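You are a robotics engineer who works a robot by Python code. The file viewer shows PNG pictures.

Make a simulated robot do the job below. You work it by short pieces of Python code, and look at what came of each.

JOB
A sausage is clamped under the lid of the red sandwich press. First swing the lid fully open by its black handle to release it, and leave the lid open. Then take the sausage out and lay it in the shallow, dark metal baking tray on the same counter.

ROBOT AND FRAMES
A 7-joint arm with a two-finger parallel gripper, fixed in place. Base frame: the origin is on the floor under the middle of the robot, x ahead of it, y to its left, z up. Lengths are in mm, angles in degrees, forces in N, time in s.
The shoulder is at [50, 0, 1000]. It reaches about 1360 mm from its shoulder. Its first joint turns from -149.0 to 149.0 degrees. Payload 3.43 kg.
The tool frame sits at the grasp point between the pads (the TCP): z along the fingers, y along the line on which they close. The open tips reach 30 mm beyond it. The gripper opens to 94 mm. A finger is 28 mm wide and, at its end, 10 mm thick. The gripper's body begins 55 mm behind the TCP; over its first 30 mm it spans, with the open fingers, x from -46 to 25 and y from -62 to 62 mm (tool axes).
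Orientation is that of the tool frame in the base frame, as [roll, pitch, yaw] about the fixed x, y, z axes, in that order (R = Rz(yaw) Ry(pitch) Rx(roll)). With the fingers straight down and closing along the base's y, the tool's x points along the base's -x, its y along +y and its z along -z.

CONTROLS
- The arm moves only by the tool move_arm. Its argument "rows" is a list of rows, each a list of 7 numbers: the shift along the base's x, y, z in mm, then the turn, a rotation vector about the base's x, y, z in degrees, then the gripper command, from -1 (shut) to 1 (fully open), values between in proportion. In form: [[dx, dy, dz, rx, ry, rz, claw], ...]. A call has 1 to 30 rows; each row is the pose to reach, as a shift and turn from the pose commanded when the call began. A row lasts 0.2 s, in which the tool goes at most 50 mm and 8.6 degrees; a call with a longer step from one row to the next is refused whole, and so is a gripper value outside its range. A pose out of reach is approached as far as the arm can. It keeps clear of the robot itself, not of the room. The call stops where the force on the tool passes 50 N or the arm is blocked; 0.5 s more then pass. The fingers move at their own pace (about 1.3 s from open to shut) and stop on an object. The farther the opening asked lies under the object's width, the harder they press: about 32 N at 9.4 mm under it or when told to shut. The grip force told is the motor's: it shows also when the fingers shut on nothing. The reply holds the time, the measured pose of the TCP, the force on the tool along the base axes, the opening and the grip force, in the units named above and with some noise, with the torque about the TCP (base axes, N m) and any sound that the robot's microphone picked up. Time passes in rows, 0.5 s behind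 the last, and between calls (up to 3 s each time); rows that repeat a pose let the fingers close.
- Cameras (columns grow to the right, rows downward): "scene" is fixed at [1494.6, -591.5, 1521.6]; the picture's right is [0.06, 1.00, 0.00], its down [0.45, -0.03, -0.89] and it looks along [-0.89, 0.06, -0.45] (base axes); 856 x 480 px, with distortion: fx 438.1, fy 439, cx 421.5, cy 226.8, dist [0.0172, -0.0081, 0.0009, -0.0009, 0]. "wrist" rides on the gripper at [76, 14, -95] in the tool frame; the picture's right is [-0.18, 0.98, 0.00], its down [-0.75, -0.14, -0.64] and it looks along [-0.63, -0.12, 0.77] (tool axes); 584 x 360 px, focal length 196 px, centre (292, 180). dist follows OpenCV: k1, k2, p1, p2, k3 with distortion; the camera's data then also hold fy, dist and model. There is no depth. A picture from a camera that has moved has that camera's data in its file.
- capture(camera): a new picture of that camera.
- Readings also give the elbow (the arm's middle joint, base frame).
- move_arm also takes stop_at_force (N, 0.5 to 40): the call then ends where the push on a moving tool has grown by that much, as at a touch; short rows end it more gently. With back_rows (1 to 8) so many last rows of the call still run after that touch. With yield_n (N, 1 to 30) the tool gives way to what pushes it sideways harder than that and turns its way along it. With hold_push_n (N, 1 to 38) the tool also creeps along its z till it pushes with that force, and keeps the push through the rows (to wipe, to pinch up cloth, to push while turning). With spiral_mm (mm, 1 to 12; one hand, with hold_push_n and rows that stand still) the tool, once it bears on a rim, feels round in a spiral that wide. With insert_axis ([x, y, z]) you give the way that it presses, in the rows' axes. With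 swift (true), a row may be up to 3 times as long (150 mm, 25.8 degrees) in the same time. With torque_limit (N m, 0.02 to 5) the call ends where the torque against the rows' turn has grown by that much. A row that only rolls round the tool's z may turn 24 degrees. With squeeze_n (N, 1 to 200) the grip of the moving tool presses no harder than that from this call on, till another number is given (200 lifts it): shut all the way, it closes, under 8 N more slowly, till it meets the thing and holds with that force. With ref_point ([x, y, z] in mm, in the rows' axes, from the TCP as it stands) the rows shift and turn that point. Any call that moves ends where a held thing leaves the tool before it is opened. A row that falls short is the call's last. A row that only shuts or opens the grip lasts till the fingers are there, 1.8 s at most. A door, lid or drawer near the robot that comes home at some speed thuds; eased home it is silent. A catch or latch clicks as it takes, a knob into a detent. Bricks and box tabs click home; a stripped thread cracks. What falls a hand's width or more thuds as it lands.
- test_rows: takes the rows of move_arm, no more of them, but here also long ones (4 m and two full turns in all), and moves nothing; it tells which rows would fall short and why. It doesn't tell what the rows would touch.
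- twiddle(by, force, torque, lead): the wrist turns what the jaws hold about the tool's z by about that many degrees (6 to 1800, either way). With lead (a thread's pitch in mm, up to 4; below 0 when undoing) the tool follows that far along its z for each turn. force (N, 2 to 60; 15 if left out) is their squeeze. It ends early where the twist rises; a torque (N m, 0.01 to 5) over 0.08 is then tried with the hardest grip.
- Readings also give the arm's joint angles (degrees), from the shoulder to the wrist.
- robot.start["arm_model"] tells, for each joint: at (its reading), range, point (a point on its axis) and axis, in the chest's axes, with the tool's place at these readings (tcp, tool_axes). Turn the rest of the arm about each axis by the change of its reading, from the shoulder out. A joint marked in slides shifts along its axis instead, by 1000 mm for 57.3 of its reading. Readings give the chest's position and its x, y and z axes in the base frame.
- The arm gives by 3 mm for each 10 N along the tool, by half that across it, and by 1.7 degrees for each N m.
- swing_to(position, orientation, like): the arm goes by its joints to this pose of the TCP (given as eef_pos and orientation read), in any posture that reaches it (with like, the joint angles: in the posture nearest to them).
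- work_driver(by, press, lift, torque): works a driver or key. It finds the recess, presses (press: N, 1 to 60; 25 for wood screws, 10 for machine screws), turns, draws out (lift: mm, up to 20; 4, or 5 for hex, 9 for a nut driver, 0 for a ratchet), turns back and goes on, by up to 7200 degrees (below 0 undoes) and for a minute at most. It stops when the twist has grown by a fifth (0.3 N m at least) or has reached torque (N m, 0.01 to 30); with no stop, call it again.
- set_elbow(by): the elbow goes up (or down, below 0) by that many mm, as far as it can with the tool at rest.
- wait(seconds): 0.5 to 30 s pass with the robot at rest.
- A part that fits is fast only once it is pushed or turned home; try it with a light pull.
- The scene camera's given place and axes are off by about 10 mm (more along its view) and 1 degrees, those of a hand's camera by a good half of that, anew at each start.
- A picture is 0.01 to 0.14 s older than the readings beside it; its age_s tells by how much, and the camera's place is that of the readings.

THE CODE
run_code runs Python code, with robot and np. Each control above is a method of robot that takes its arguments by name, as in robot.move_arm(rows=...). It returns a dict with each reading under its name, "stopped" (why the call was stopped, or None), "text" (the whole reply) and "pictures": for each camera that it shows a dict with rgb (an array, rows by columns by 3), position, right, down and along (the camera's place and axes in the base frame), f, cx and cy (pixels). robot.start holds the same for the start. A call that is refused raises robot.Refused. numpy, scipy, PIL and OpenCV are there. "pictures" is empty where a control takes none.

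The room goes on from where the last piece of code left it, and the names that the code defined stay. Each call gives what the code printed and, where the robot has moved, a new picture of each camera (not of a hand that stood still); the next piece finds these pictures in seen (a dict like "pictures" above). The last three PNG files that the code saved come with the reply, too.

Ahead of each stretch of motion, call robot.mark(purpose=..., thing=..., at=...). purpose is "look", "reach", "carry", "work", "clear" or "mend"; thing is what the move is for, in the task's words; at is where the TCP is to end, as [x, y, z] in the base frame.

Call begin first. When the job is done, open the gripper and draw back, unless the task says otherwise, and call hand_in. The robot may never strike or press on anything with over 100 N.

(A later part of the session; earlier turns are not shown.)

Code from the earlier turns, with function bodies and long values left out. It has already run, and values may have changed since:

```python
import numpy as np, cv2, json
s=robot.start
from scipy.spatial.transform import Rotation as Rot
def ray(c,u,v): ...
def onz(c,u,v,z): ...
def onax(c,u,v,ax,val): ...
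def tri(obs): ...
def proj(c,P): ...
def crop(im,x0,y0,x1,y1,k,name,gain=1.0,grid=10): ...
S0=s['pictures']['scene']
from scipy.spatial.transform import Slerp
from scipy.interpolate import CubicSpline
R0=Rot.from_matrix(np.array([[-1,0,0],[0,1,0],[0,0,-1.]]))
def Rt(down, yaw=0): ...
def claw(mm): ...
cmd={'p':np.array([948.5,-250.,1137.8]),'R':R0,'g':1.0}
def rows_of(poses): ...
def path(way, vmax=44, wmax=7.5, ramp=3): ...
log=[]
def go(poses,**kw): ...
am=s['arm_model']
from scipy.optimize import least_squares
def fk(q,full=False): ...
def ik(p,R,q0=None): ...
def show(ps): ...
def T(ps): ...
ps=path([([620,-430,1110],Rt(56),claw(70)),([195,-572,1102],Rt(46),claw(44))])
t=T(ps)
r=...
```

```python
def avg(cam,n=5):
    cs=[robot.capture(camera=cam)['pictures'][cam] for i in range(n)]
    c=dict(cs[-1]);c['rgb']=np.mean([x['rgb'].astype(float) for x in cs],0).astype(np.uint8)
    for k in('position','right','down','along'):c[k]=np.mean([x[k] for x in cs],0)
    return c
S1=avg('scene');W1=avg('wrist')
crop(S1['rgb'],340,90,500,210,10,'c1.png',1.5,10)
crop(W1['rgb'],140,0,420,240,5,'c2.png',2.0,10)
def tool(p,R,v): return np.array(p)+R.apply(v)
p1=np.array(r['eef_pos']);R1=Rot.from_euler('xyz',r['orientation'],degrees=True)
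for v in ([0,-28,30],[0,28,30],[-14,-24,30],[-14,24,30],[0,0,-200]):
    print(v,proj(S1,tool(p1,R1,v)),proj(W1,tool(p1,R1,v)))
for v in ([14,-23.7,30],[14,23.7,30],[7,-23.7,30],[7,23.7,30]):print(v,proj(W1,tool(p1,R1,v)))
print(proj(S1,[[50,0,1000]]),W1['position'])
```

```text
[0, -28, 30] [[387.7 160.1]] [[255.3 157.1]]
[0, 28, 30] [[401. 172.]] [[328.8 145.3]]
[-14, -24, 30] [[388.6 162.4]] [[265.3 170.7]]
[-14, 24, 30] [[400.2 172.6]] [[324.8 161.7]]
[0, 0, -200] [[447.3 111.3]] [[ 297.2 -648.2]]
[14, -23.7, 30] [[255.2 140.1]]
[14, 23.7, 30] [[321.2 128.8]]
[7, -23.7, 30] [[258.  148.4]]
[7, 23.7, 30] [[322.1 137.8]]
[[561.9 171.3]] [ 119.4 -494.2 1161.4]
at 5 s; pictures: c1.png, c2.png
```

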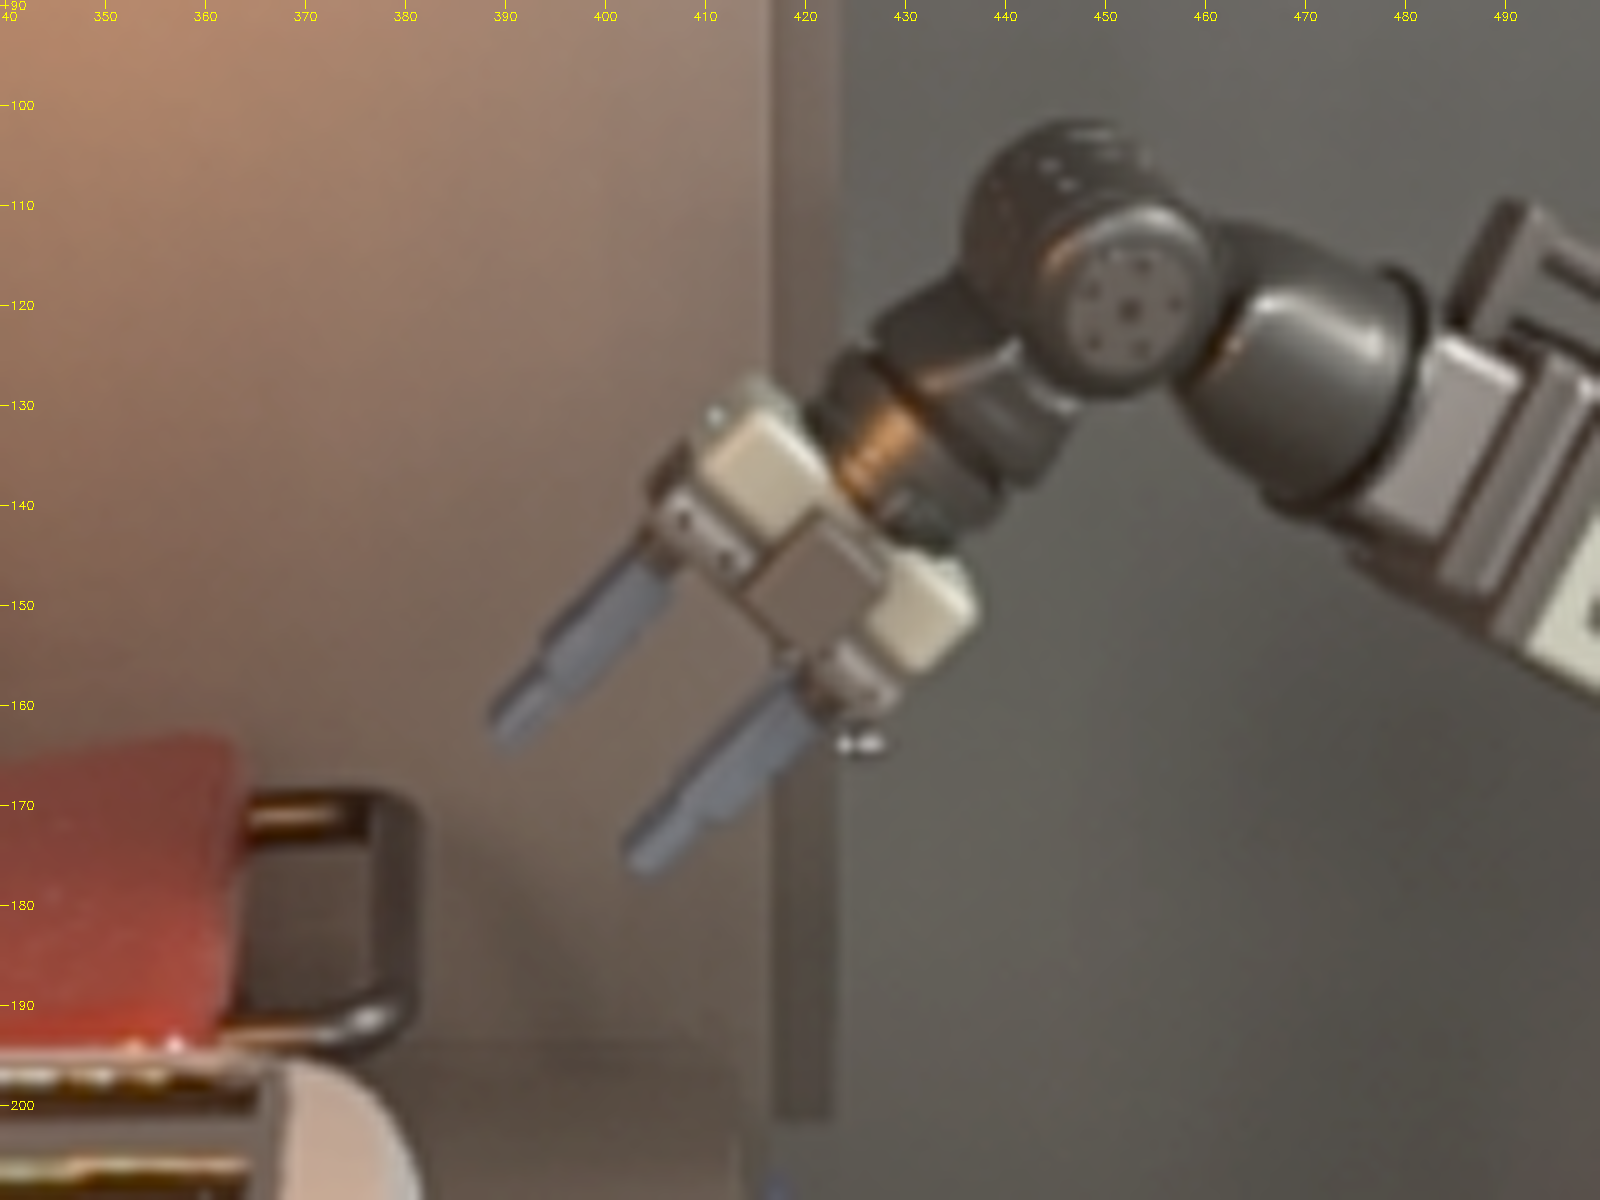

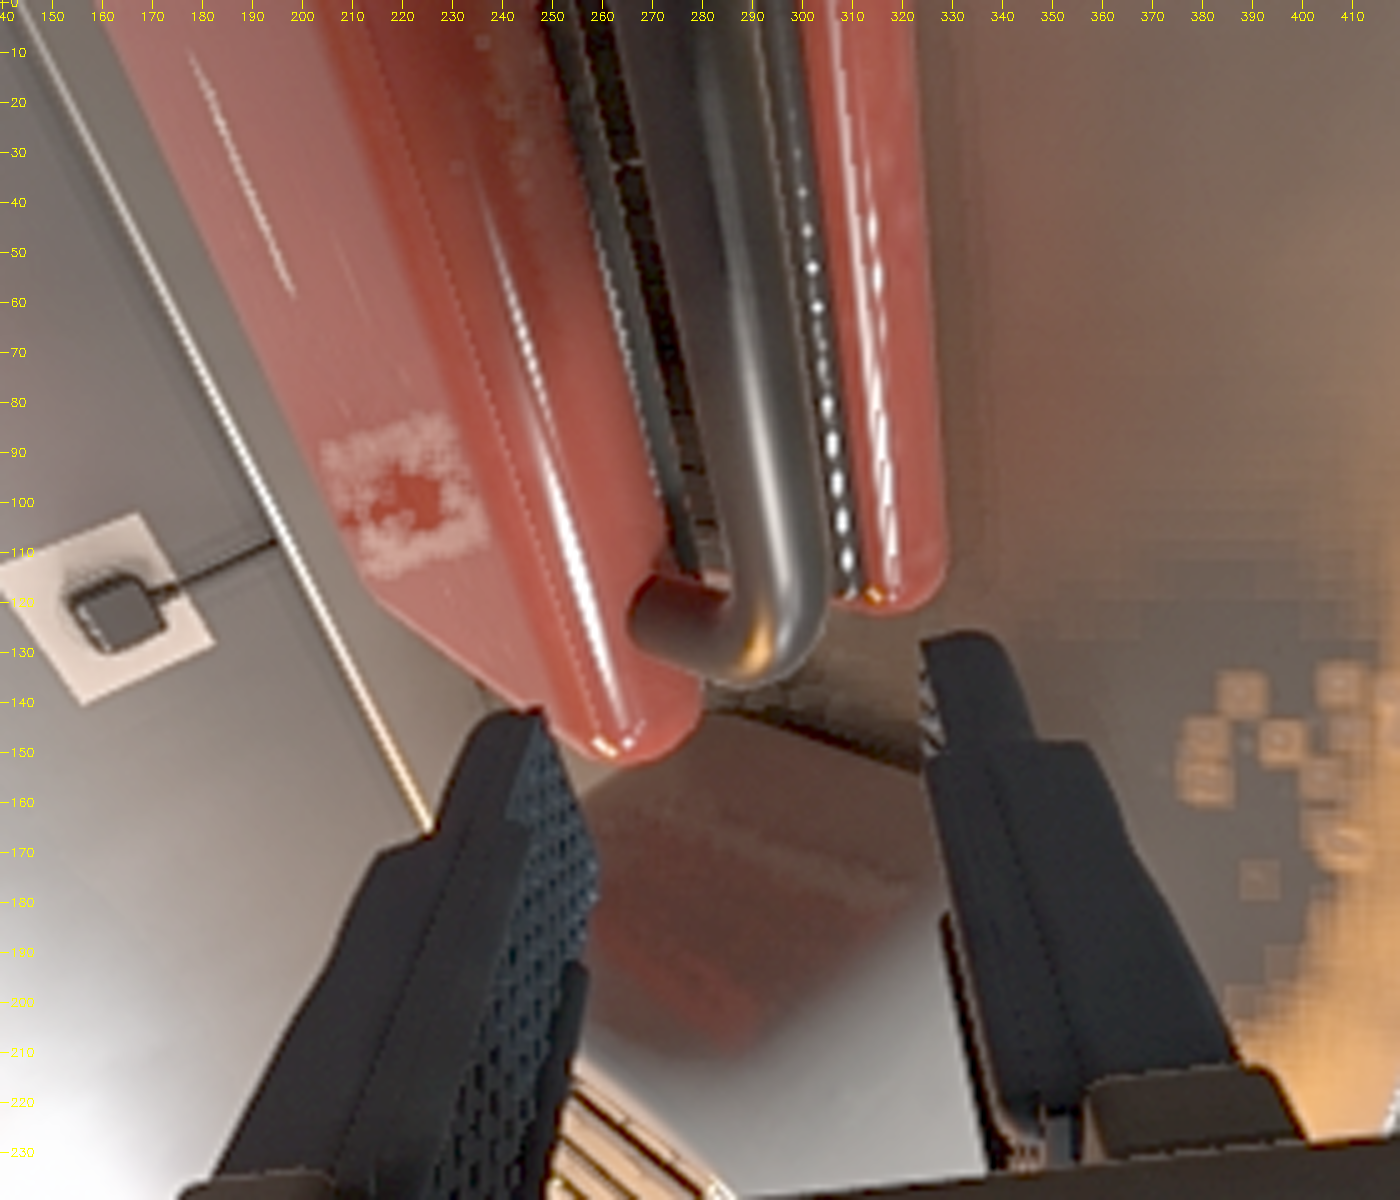

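```python
def fix(c,du,dv):
    c=dict(c);B=np.array([c['right'],c['down'],c['along']])
    Rr=Rot.from_rotvec(-du/c['f']*B[1]+dv/c['f']*B[0])
    for k in('right','down','along'):c[k]=Rr.apply(c[k])
    return c
S1c=fix(S1,2,3.2);W1c=fix(W1,-2.4,0.3)
print(proj(S1c,tool(p1,R1,[0,-28,30])),proj(W1c,tool(p1,R1,[14,0,30])))
crop(W1['rgb'],230,0,340,150,8,'c1.png',2.6,10)
def ld(c,u,v,P,D):
    o,d=ray(c,u,v);n=np.cross(d,D);n/=np.linalg.norm(n);return (P-o)@n
obsW=[(262.5,2,1),(273,55,1),(284.5,110,1),(295,2,-1),(299.5,55,-1),(304,110,-1)]
obsS=[(376.7,176,1),(376.7,187,1),(381.7,176,-1),(381.7,187,-1)]
def f(x):
    P=np.array([195,x[0],x[1]]);D=np.array([np.cos(x[2]),np.sin(x[2]),0])
    return [abs(ld(W1c,u,v,P,D))-x[3] for u,v,sg in obsW]+[(abs(ld(S1c,u,v,P,D))-x[3])/3 for u,v,sg in obsS]
o=least_squares(f,[-648,1025,0,9]);print(o.x,np.degrees(o.x[2]),o.fun)
zb=o.x[1]
print([onz(S1c,u,v,zb) for u,v in [(379,171),(379,193),(365,171),(362,193.5)]])
print(onz(W1c,293,126,zb),tri([(S1c,362,193.5),(W1c,270,123)]),tri([(S1c,378,192),(W1c,294,124)]))
print('counter',[onz(S1c,u,v,900) for u,v in [(411,194),(440,478),(255,198)]],[onz(W1c,u,v,900) for u,v in [(497,0),(417,225),(143,5),(226,165)]])
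print('crumb',tri([(S1c,407.5,239.5),(W1c,408,168)]))
print('plug',tri([(S1c,208,189),(W1c,163,122)]))
```

```text
[[389.7 163.4]] [[285.1 134.8]]
[-652.9 1011.4   -0.    11.8] -1.3206353773483224 [ 0.8  0.5 -0.5  1.9  0.5 -1.5 -0.1 -2.  -2.1 -0.6]
[array([   2.8, -654.9, 1011.4]), array([ 213.1, -649.2, 1011.4]), array([  -0.4, -704.5, 1011.4]), array([ 213.9, -701.9, 1011.4])]
[ 220.6 -660.7 1011.4] (array([ 222.5, -701.1, 1014.7]), [0.09778285128664703, 0.09778285128654177]) (array([ 214.5, -652.5, 1015.8]), [0.6536899988826982, 0.6536899988826164])
counter [array([ -48.7, -540.5,  900. ]), array([1075.1, -540.1,  900. ]), array([  -46.2, -1118.2,   900. ])] [array([ 138.6, -522.5,  900. ]), array([ 427. , -519.5,  900. ]), array([   20. , -1331.2,   900. ]), array([  587.3, -1288.2,   900. ])]
crumb (array([ 318.4, -559.9,  899. ]), [5.317307474375189, 5.317307474375066])
plug (array([  278.1, -1133.8,  1059.6]), [2.354536058147842, 2.3545360581481782])
at 5 s; pictures: c1.png
```

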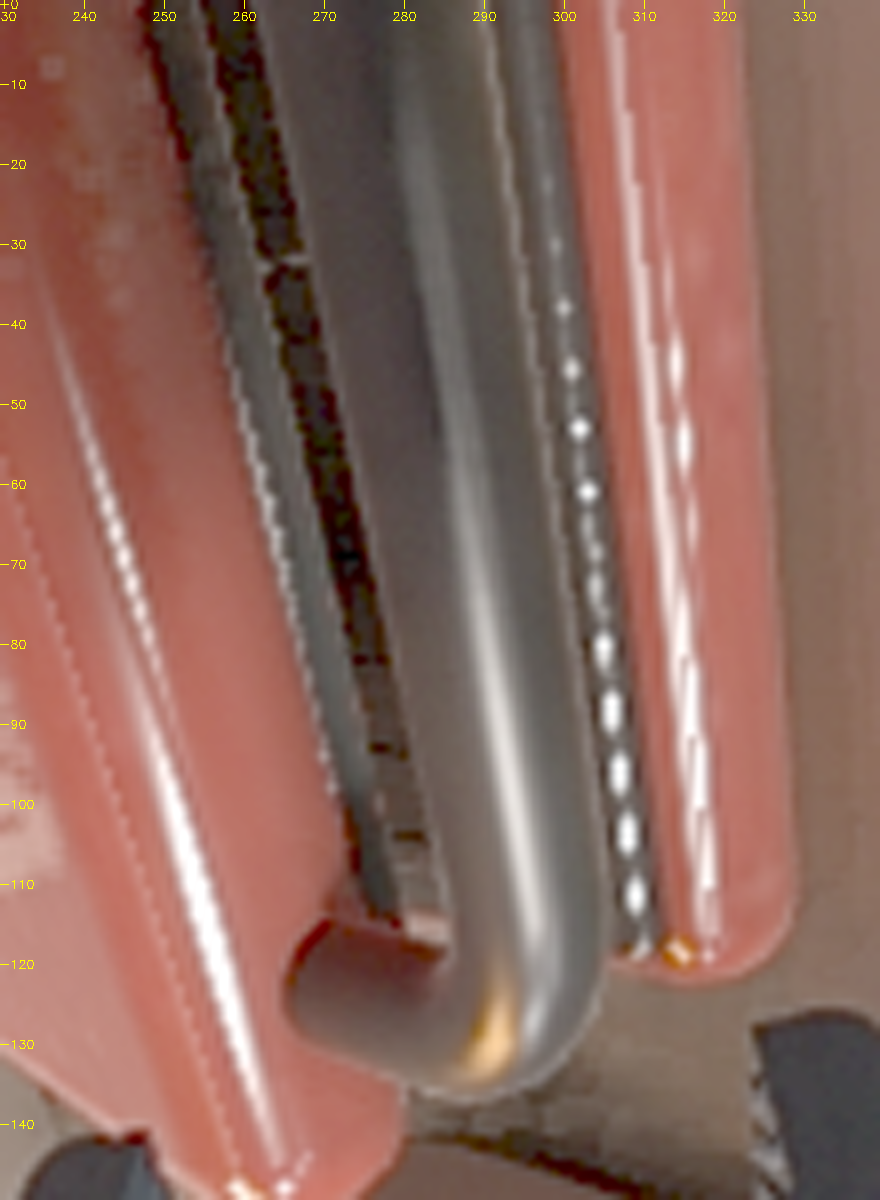

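```python
obsW=[(262.3,2,1),(273,55,1),(284.5,110,1),(291,2,-1),(298.3,55,-1),(304.3,105,-1)]
o=least_squares(f,[-648,1025,0,9]);print(o.x,np.degrees(o.x[2]),o.fun)
zb=o.x[1];yb=o.x[0]
print('bar ends',[onz(S1c,u,v,zb) for u,v in [(379,171),(379,193),(365,171),(362,193.5)]])
print('front',[onax(W1c,u,v,1,-702) for u,v in [(322,5),(328,100),(300,5),(310,100),(296,5),(307,100),(256,5),(249,5),(270,95),(205,5),(235,100),(262,152),(318,122)]])
for x in (-20,0,20,40):
    print(x,[onax(S1c,u,v,0,x) for u,v in [(294,186.5),(292.5,187),(305.5,171.8),(358,162.8),(364.5,168)]])
crop(S1['rgb'],270,155,330,215,20,'c1.png',2.0,5)
```

```text
[-650.5 1013.3    0.    11.2] 0.28617112259205907 [ 0.1  0.3  0.2  0.5  0.5 -0.4 -0.4 -1.4 -1.3 -0.7]
bar ends [array([   8.3, -654.6, 1013.3]), array([ 217.9, -648.9, 1013.3]), array([   5.2, -704.1, 1013.3]), array([ 218.7, -701.5, 1013.3])]
front [array([ 116.1, -702. ,  885.2]), array([ 239.2, -702. ,  884.3]), array([ 111.8, -702. ,  927.8]), array([ 222.9, -702. ,  929.6]), array([ 111.1, -702. ,  934.8]), array([ 220.4, -702. ,  936.3]), array([ 105.1, -702. ,  993.6]), array([ 104.3, -702. , 1002.2]), array([ 190.2, -702. , 1003. ]), array([  99.6, -702. , 1048.5]), array([ 178.9, -702. , 1051.9]), array([ 254.2, -702. , 1039.6]), array([ 265.1, -702. ,  915.8])]
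-20 [array([ -20. , -964.5,  951.6]), array([ -20. , -970. ,  949.8]), array([ -20. , -917. , 1006.3]), array([ -20. , -729. , 1035.8]), array([ -20. , -707.1, 1016. ])]
0 [array([  -0. , -959.6,  959.1]), array([   0. , -965.1,  957.3]), array([   0. , -912.7, 1013.1]), array([   0. , -727.2, 1042.2]), array([   0. , -705.6, 1022.7])]
20 [array([  20. , -954.6,  966.6]), array([  20. , -960.1,  964.9]), array([  20. , -908.4, 1019.9]), array([  20. , -725.3, 1048.6]), array([  20. , -704.1, 1029.3])]
40 [array([  40. , -949.7,  974.2]), array([  40. , -955.1,  972.4]), array([  40. , -904.1, 1026.7]), array([  40. , -723.5, 1055.1]), array([  40. , -702.5, 1036. ])]
at 5 s; pictures: c1.png
```

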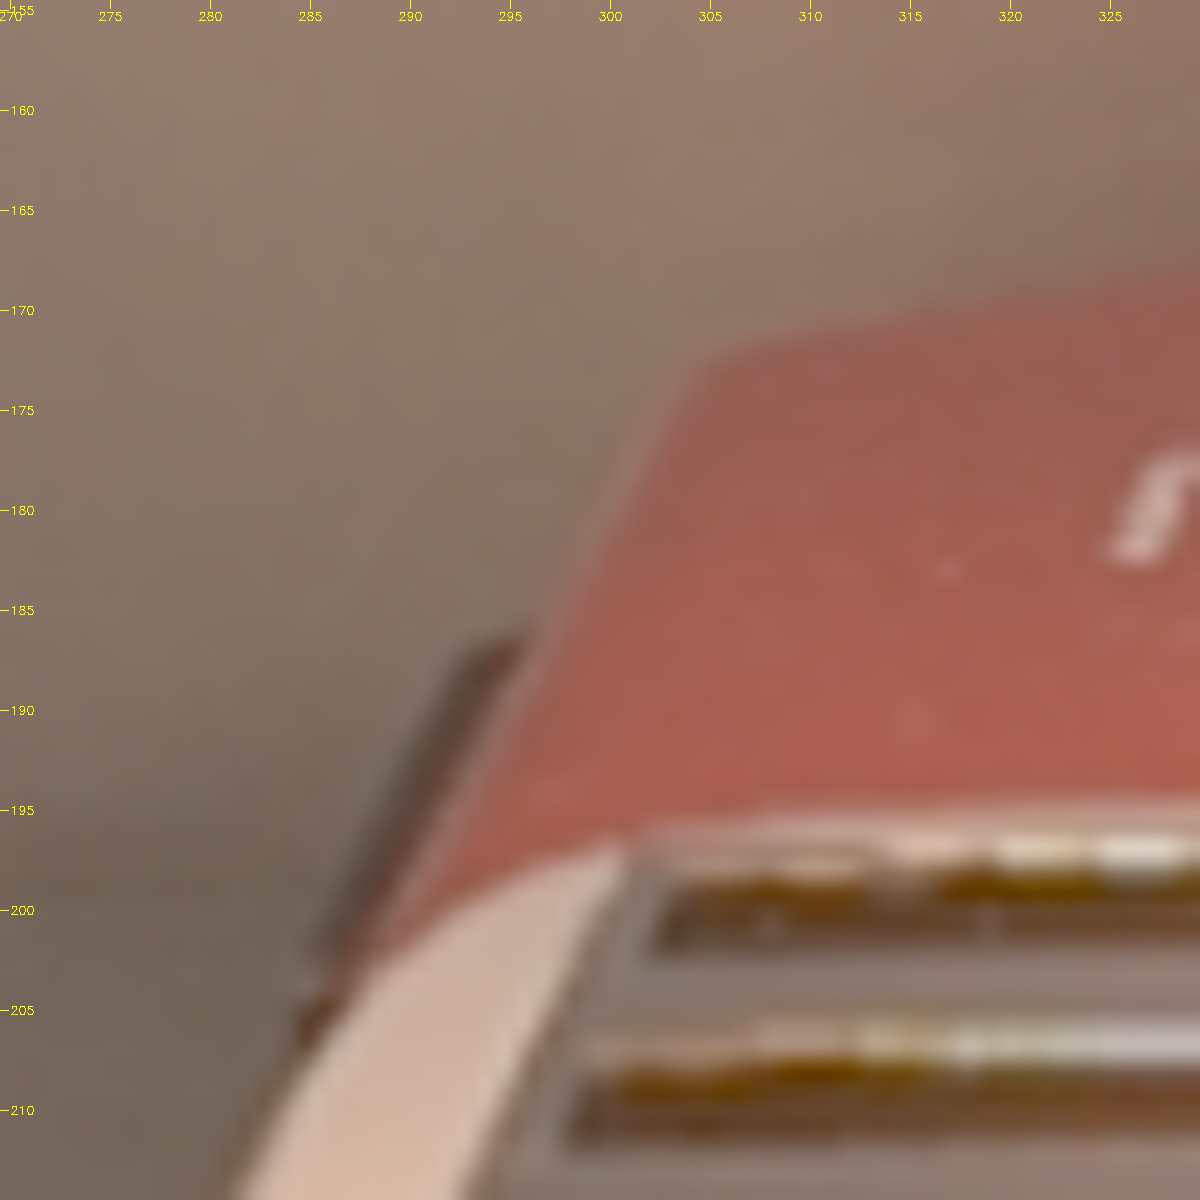

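```python
bar=np.array([135,-650.5,1013.3]);Rg=Rt(42);zt=Rg.apply([0,0,1]);pg=bar-8*zt
ps=path([(pg-50*zt+[12,0,2],Rt(44),claw(40)),(pg,Rg,claw(40))],vmax=24,ramp=2)
t=T(ps);print(len(ps),t)
if t.startswith('every'):
    robot.mark(purpose='reach',thing='black handle of the sandwich press',at=pg.round().tolist())
    r=go(ps)
    W2=avg('wrist',3);S2=avg('scene',3)
    crop(W2['rgb'],160,0,420,240,5,'c1.png',2.2,10);crop(S2['rgb'],330,120,450,220,10,'c2.png',1.5,10)
    print(proj(fix(W2,-2.4,.3),[[x,-650.5,1013.3] for x in(80,135,210)]))
```

```text
8 every row is in reach
t: 6.9
eef_pos: [136.4, -645.4, 1018.5]
orientation: [-132.1, -0.1, -179.8]
ft_force: [0.2, -0.3, 1.1]
ft_torque: [-0.01, 0.0, 0.03]
opening: 40.2
gripper_force: 0.0
joint angles: [80.3, 106.7, 0.6, 0.9, -8.3, -59.4, -79.2]
elbow: [120.5, -402.9, 1124.6]
joints allow a turn about the tool's z of: [250.0, -90.0]
chest position: [-0.8, 0.3, 999.7]
chest axes: [[1.0, 0.0, 0.0], [0.0, 1.0, 0.0], [0.0, 0.0, 1.0]]
[[266.9  76.3]
 [288.6 168.2]
 [304.3 234.5]]
at 7 s; pictures: scene, wrist, c1.png, c2.png
```

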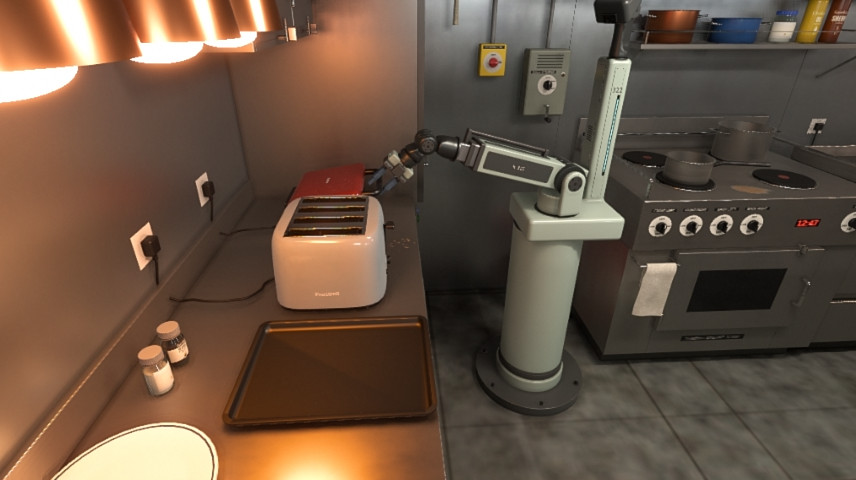

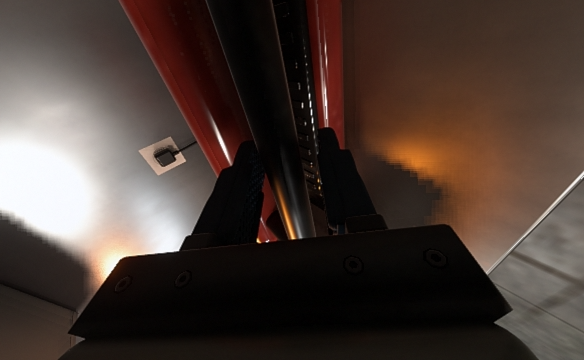

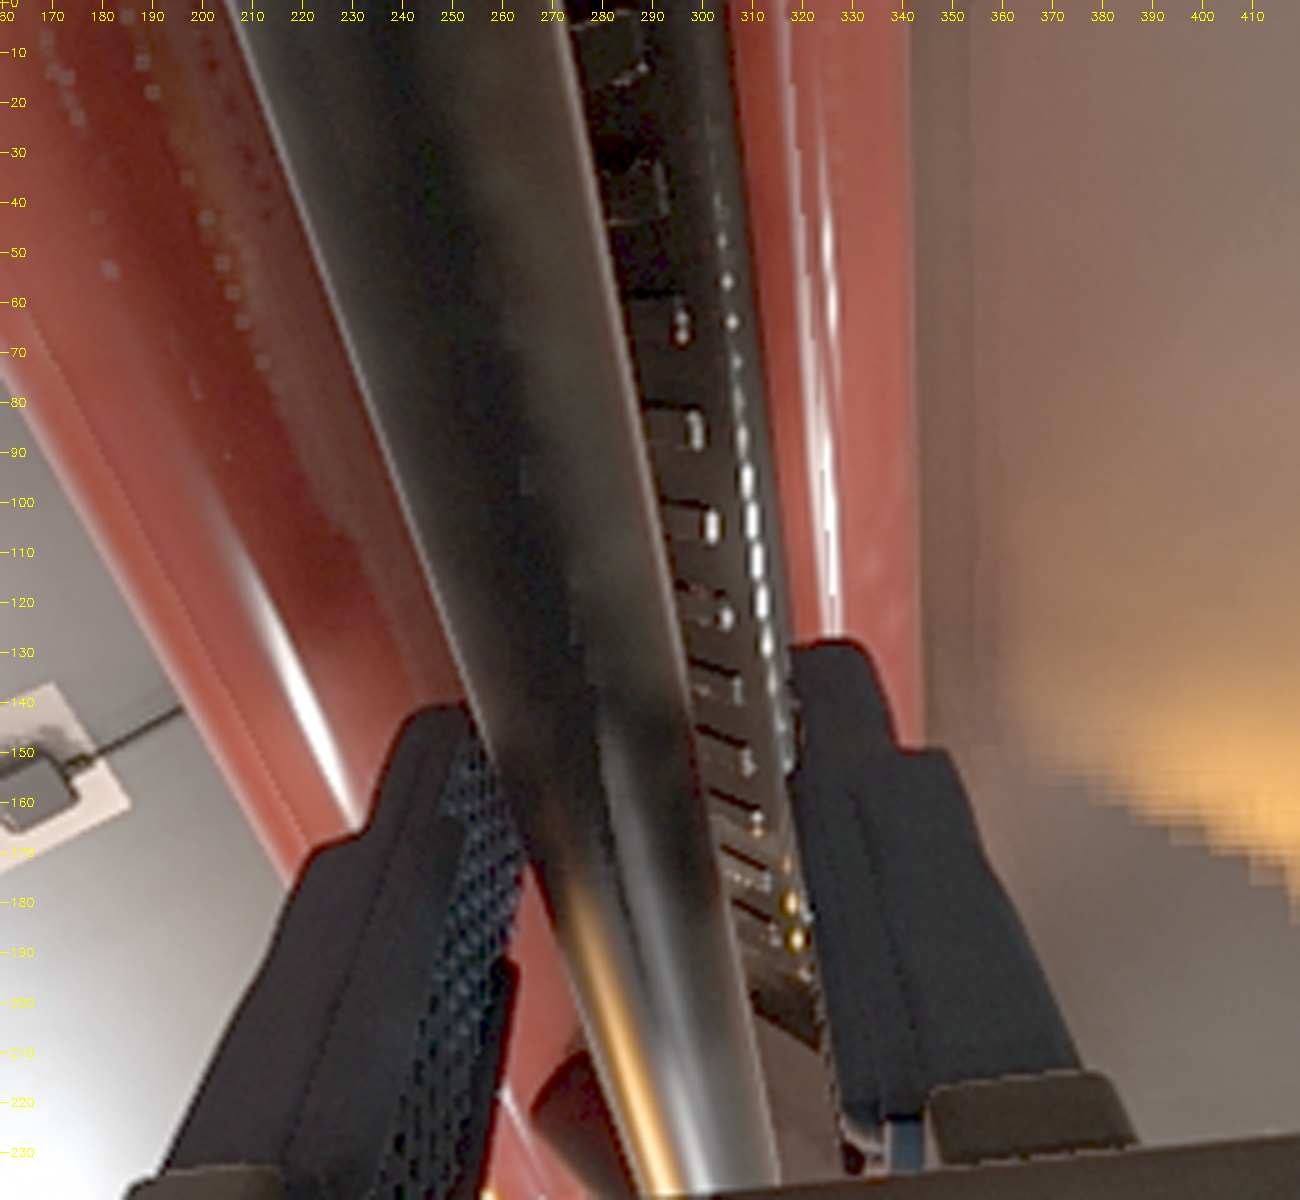

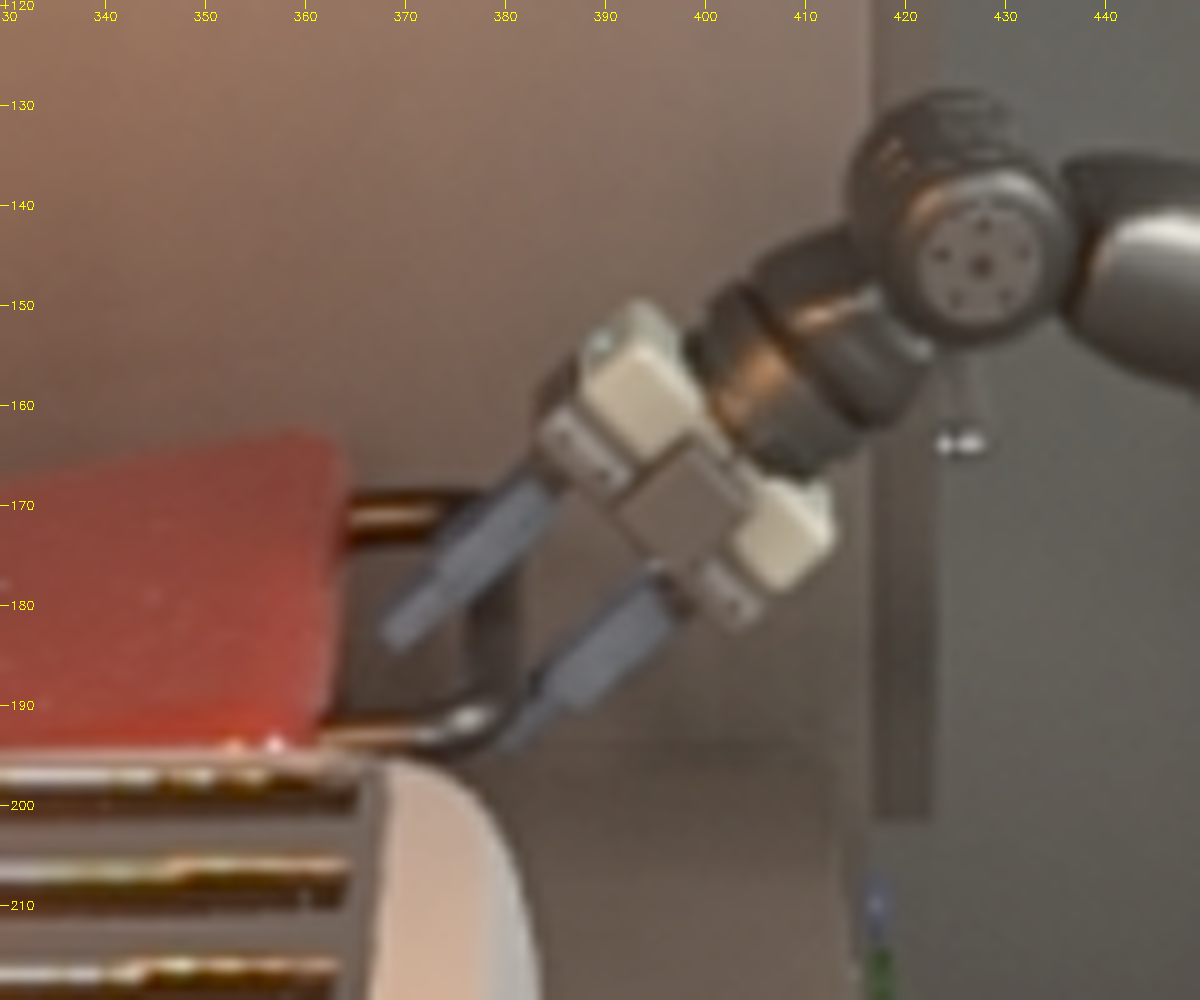

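```python
W2c=fix(W2,-2.4,.3)
obs2=[(205.3,1),(239,95),(264,168),(287.5,237),(272.7,1),(290,95),(302.5,168),(315.5,235)]
def f2(x):
    P=np.array([135,x[0],x[1]]);D=np.array([np.cos(x[2]),np.sin(x[2]),0])
    return [abs(ld(W2c,u,v,P,D))-x[3] for u,v in obs2]+[(abs(ld(W1c,u,v,P,D))-x[3])/2 for u,v,sg in obsW]+[(abs(ld(S1c,u,v,P,D))-x[3])/3 for u,v,sg in obsS]
o=least_squares(f2,[-650,1014,0,10]);print(o.x,np.degrees(o.x[2]),o.fun)
p2=np.array(r['eef_pos']);R2=Rot.from_euler('xyz',r['orientation'],degrees=True)
print('bar in tool',R2.inv().apply(np.array([135,o.x[0],o.x[1]])-p2), 'vs cmd',cmd['R'].inv().apply(np.array([135,o.x[0],o.x[1]])-cmd['p']))
print(proj(W2c,[tool(p2,R2,[14,y,30]) for y in(-23,0,23)]))
```

```text
[-648.6 1017.7    0.    11.5] 0.8936171635503489 [ 0.7  0.3  0.4  0.6  0.4  0.3 -0.4 -0.3 -1.2 -0.9 -0.8  0.9  0.8  0.1
 -0.2 -0.8 -1.8 -1.6]
bar in tool [ 1.4 -1.5  2.9] vs cmd [ 0.  -2.   3.6]
[[253.1 140.2]
 [284.7 134.7]
 [317.4 129.1]]
at 7 s; pictures: none, as the robot has not moved
```

```python
robot.mark(purpose='reach',thing='black handle of the sandwich press',at=cmd['p'].round().tolist())
pc=cmd['p']+cmd['R'].apply([0,-1.6,-1])
r=go([(pc,cmd['R'],-1)],squeeze_n=15)
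H=np.array([-942.,962.]);off=np.array([0,0,4.5])
def barpos(): return cmd['p']+cmd['R'].apply(off)
def arc(a1,d0,d1,H,step=7,ramp=2,dr=0):
    b=barpos();v=b[1:]-H;Rr=np.linalg.norm(v);a0=np.degrees(np.arctan2(v[1],v[0]));n=1
    while True:
        k=np.arange(n);w=np.minimum(1,np.minimum((k+1)/(ramp+.5),(n-k)/(ramp+.5)))
        if w.sum()*step>=abs(a1-a0):break
        n+=1
    out=[]
    for u in np.cumsum(w)/w.sum():
        a=np.radians(a0+(a1-a0)*u);R=Rt(d0+(d1-d0)*u);rr=Rr+dr*u
        out.append((np.array([b[0],H[0]+rr*np.cos(a),H[1]+rr*np.sin(a)])-R.apply(off),R,-1))
    print('arc from',a0,'R',Rr,'rows',n);return out
if 14<r['opening']<28 and np.linalg.norm(r['ft_force'])<12:
    ps=arc(38,42,39,H,step=5)
    t=T(ps);print(t)
    if t.startswith('every'):
        robot.mark(purpose='work',thing='lid of the sandwich press, by its black handle',at=ps[-1][0].round().tolist())
        r=go(ps)
        W3=avg('wrist',3);S3=avg('scene',3)
        crop(S3['rgb'],270,90,430,220,9,'c2.png',1.5,10);crop(W3['rgb'],100,0,484,260,3,'c1.png',2,20)
```

```text
t: 8.1
eef_pos: [136.6, -646.3, 1019.3]
orientation: [-132.1, -0.1, -179.8]
ft_force: [-0.5, 0.1, 0.3]
ft_torque: [0.02, 0.04, 0.01]
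opening: 25.2
gripper_force: 11.5
joint angles: [80.2, 107.0, 0.6, 0.9, -8.3, -59.7, -79.3]
elbow: [118.1, -402.0, 1124.0]
joints allow a turn about the tool's z of: [250.0, -90.0]
chest position: [-0.8, 0.3, 999.7]
chest axes: [[1.0, 0.0, 0.0], [0.0, 1.0, 0.0], [0.0, 0.0, 1.0]]
arc from 10.698311274928813 R 298.9701618481929 rows 8
every row is in reach
t: 10.1
eef_pos: [135.1, -702.6, 1149.1]
orientation: [-129.3, 0.1, -179.8]
ft_force: [2.8, 3.0, -2.4]
ft_torque: [0.23, -0.01, 0.03]
opening: 21.9
gripper_force: 14.4
joint angles: [81.2, 116.5, 3.2, 3.6, -7.2, -66.3, -81.5]
elbow: [123.7, -458.0, 1229.1]
joints allow a turn about the tool's z of: [250.0, -90.0]
chest position: [-0.7, 0.3, 999.7]
chest axes: [[1.0, 0.0, -0.0001], [0.0, 1.0, 0.0], [0.0001, 0.0, 1.0]]
at 10 s; pictures: scene, wrist, c2.png, c1.png
```

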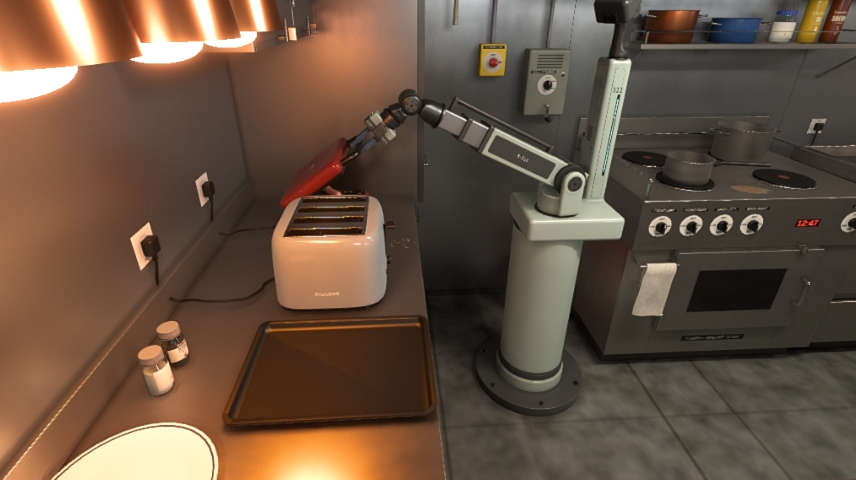

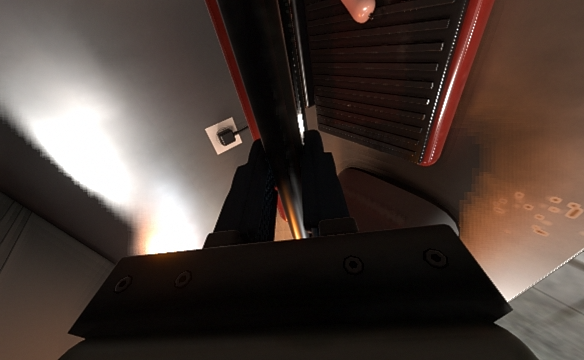

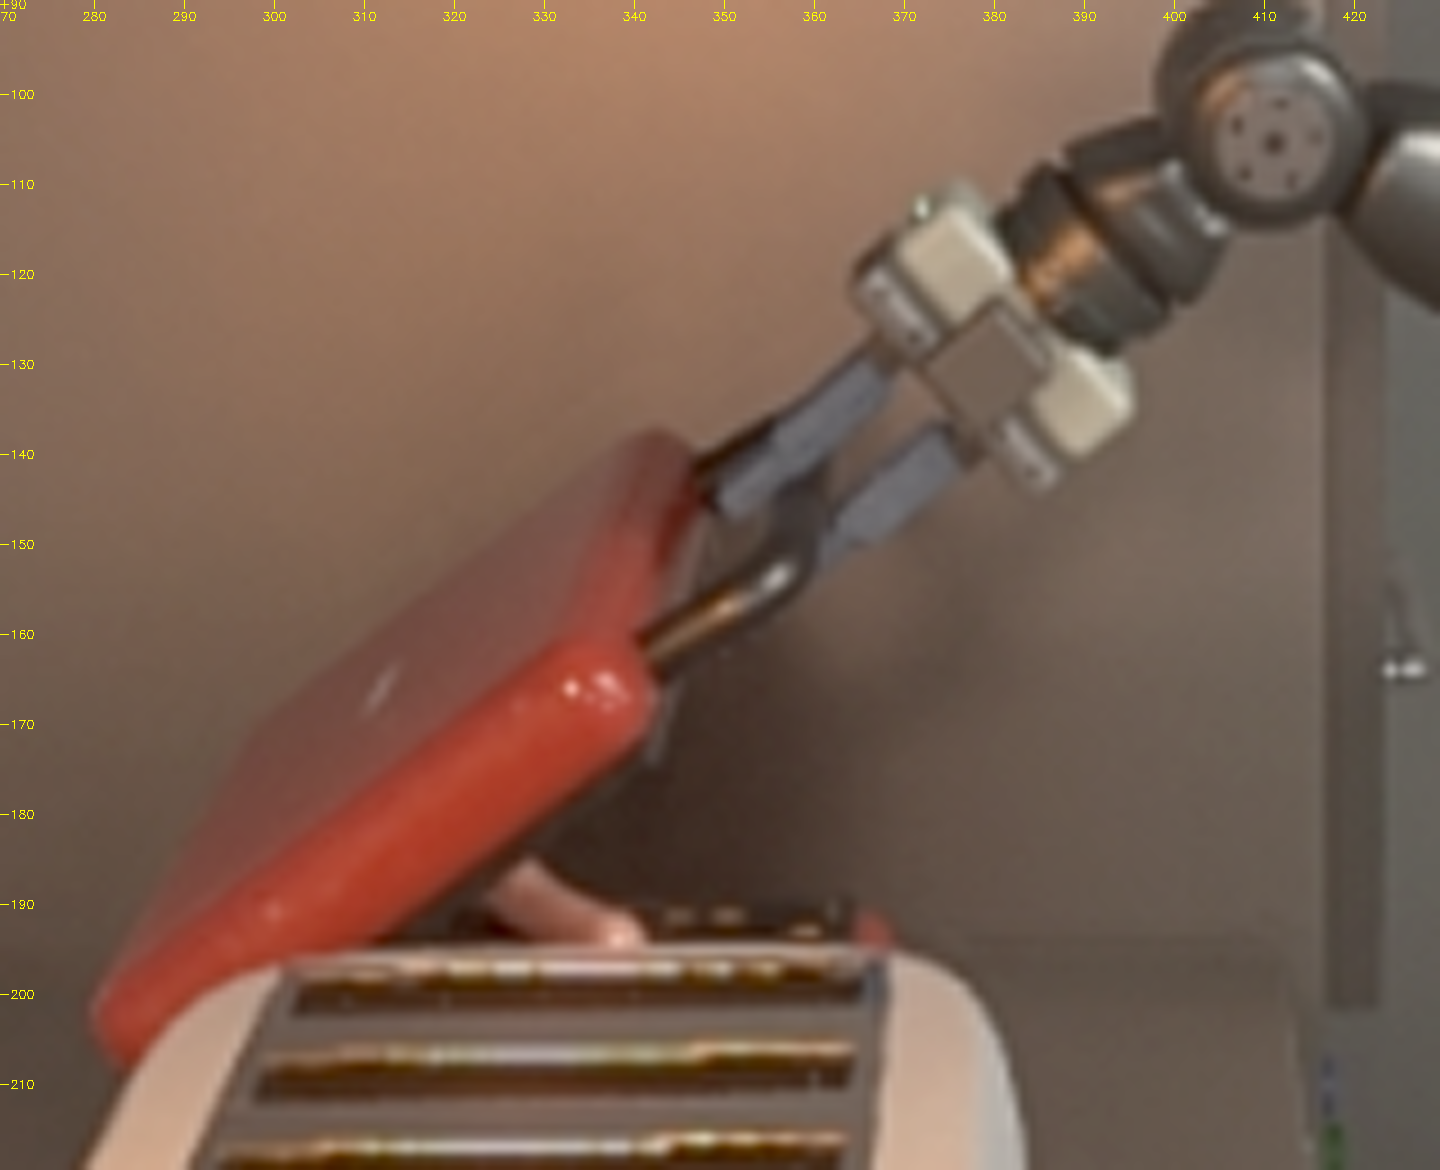

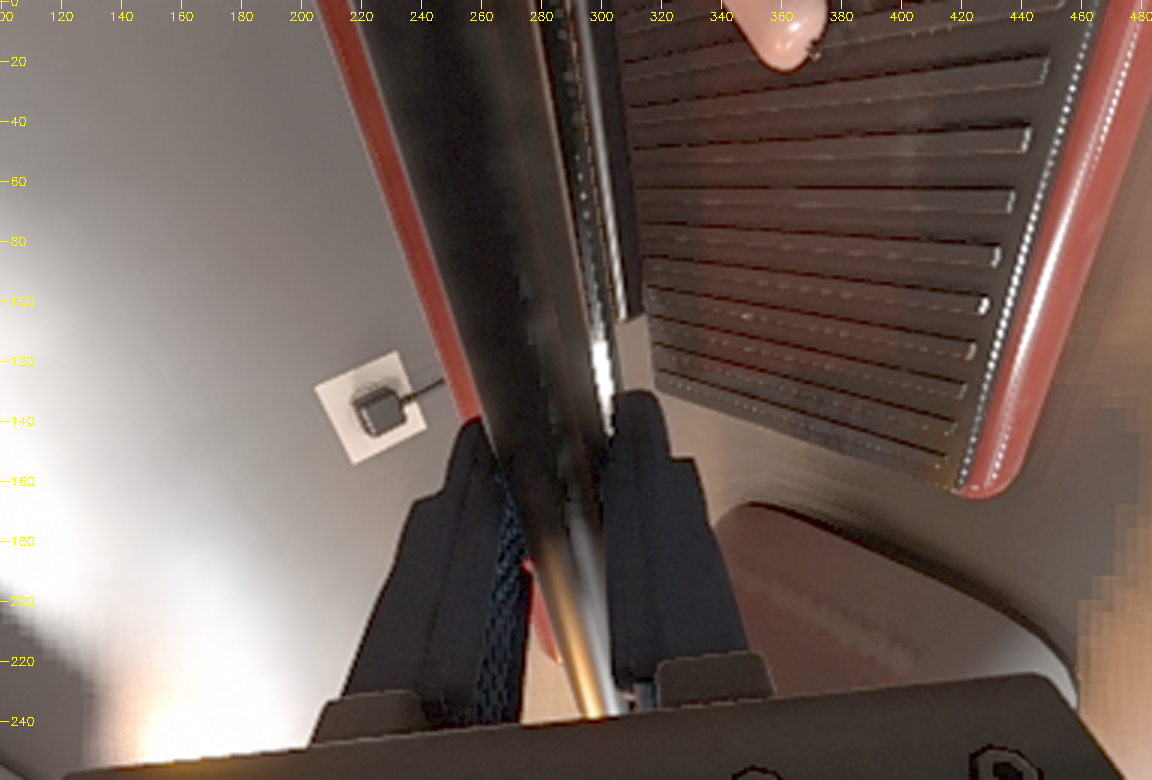

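```python
np.set_printoptions(precision=2,suppress=True)
crop(W3['rgb'],200,0,330,240,5,'c1.png',2.6,10)
p3=np.array(r['eef_pos']);R3=Rot.from_euler('xyz',r['orientation'],degrees=True)
W3c=fix(W3,-2.4,.3)
obs3=[(218.5,1),(246,90),(263,143),(276.3,1),(292.3,90)]
def f3(x):
    P=np.array([135,x[0],x[1]]);D=np.array([1,0.012,0])
    return [abs(ld(W3c,u,v,P,D))-11.5 for u,v in obs3]
o=least_squares(f3,[-706,1146]);print(o.x,o.fun,R3.inv().apply(np.r_[135,o.x]-p3))
print('bar scene',onax(S1c,357.7,151.5,0,218))
L0=onax(S1c,327.3,180,0,113);L1=onax(S1c,311.8,166,0,113);print(L0,L1)
def ang(a,b):d=b-a;return np.degrees(np.arctan2(d[2],d[1]))
a0=ang(onax(S1c,310,171,0,-10),onax(S1c,355,163.3,0,-10));a1=ang(onax(S1c,301,168,0,-10),onax(S1c,338,139.3,0,-10));print(a0,a1)
def cen(A,B,th):
    c,s_=np.cos(np.radians(th)),np.sin(np.radians(th));M=np.array([[c,-s_],[s_,c]]);return np.linalg.solve(np.eye(2)-M,B-M@A)
for th in(26,27,28,29):print(th,cen(L0[1:],L1[1:],th),cen(np.array([-648.6,1017.7]),o.x,th))
print('sausage end',tri([(S1c,338.5,194),(W3c,361,12)]))
```

```text
[-712.06 1143.05] [-0.09  0.13 -0.03 -0.11  0.11] [ 0.14 -1.31 11.15]
bar scene [ 218.   -705.95 1146.95]
[ 113.   -821.15 1021.75] [ 113.   -866.06 1070.75]
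8.901696127858996 36.02463999206836
26 [-949.72  948.97] [-951.8   942.94]
27 [-945.65  952.7 ] [-941.38  948.22]
28 [-941.86  956.17] [-931.7   953.12]
29 [-938.34  959.41] [-922.67  957.69]
sausage end (array([  72.4 , -793.68,  954.46]), [1.2569082593545142, 1.2569082593541938])
at 10 s; pictures: c1.png
```

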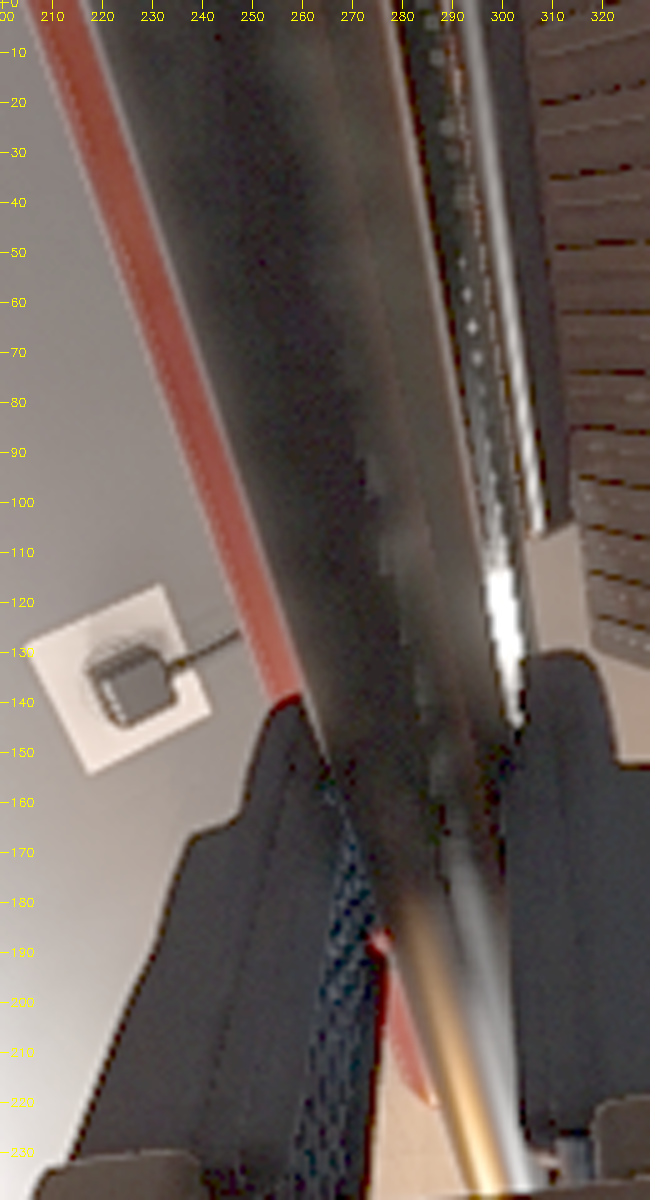

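```python
H=np.array([-943.,951.5]);off=np.array([0,0,10.5])
ps=arc(70,39,33,H,step=5.5)
t=T(ps);print(t)
if t.startswith('every'):
    robot.mark(purpose='work',thing='lid of the sandwich press, by its black handle',at=ps[-1][0].round().tolist())
    r=go(ps)
    W4=avg('wrist',3);S4=avg('scene',3)
    crop(S4['rgb'],260,60,430,220,7,'c2.png',1.5,10);crop(W4['rgb'],200,0,330,240,5,'c1.png',2.4,10)
```

```text
arc from 39.44127928563462 R 300.3185443195897 rows 8
every row is in reach
t: 12.1
eef_pos: [134.8, -832.9, 1239.2]
orientation: [-123.5, 0.0, 179.9]
ft_force: [-0.8, 0.8, -2.1]
ft_torque: [0.22, -0.09, -0.17]
opening: 21.9
gripper_force: 13.9
joint angles: [82.6, 117.6, 7.2, 7.5, -7.2, -61.5, -82.4]
elbow: [124.2, -576.3, 1301.8]
joints allow a turn about the tool's z of: [250.0, -90.0]
chest position: [-0.8, 0.3, 999.7]
chest axes: [[1.0, 0.0, 0.0], [0.0, 1.0, 0.0], [0.0, 0.0, 1.0]]
at 12 s; pictures: scene, wrist, c2.png, c1.png
```

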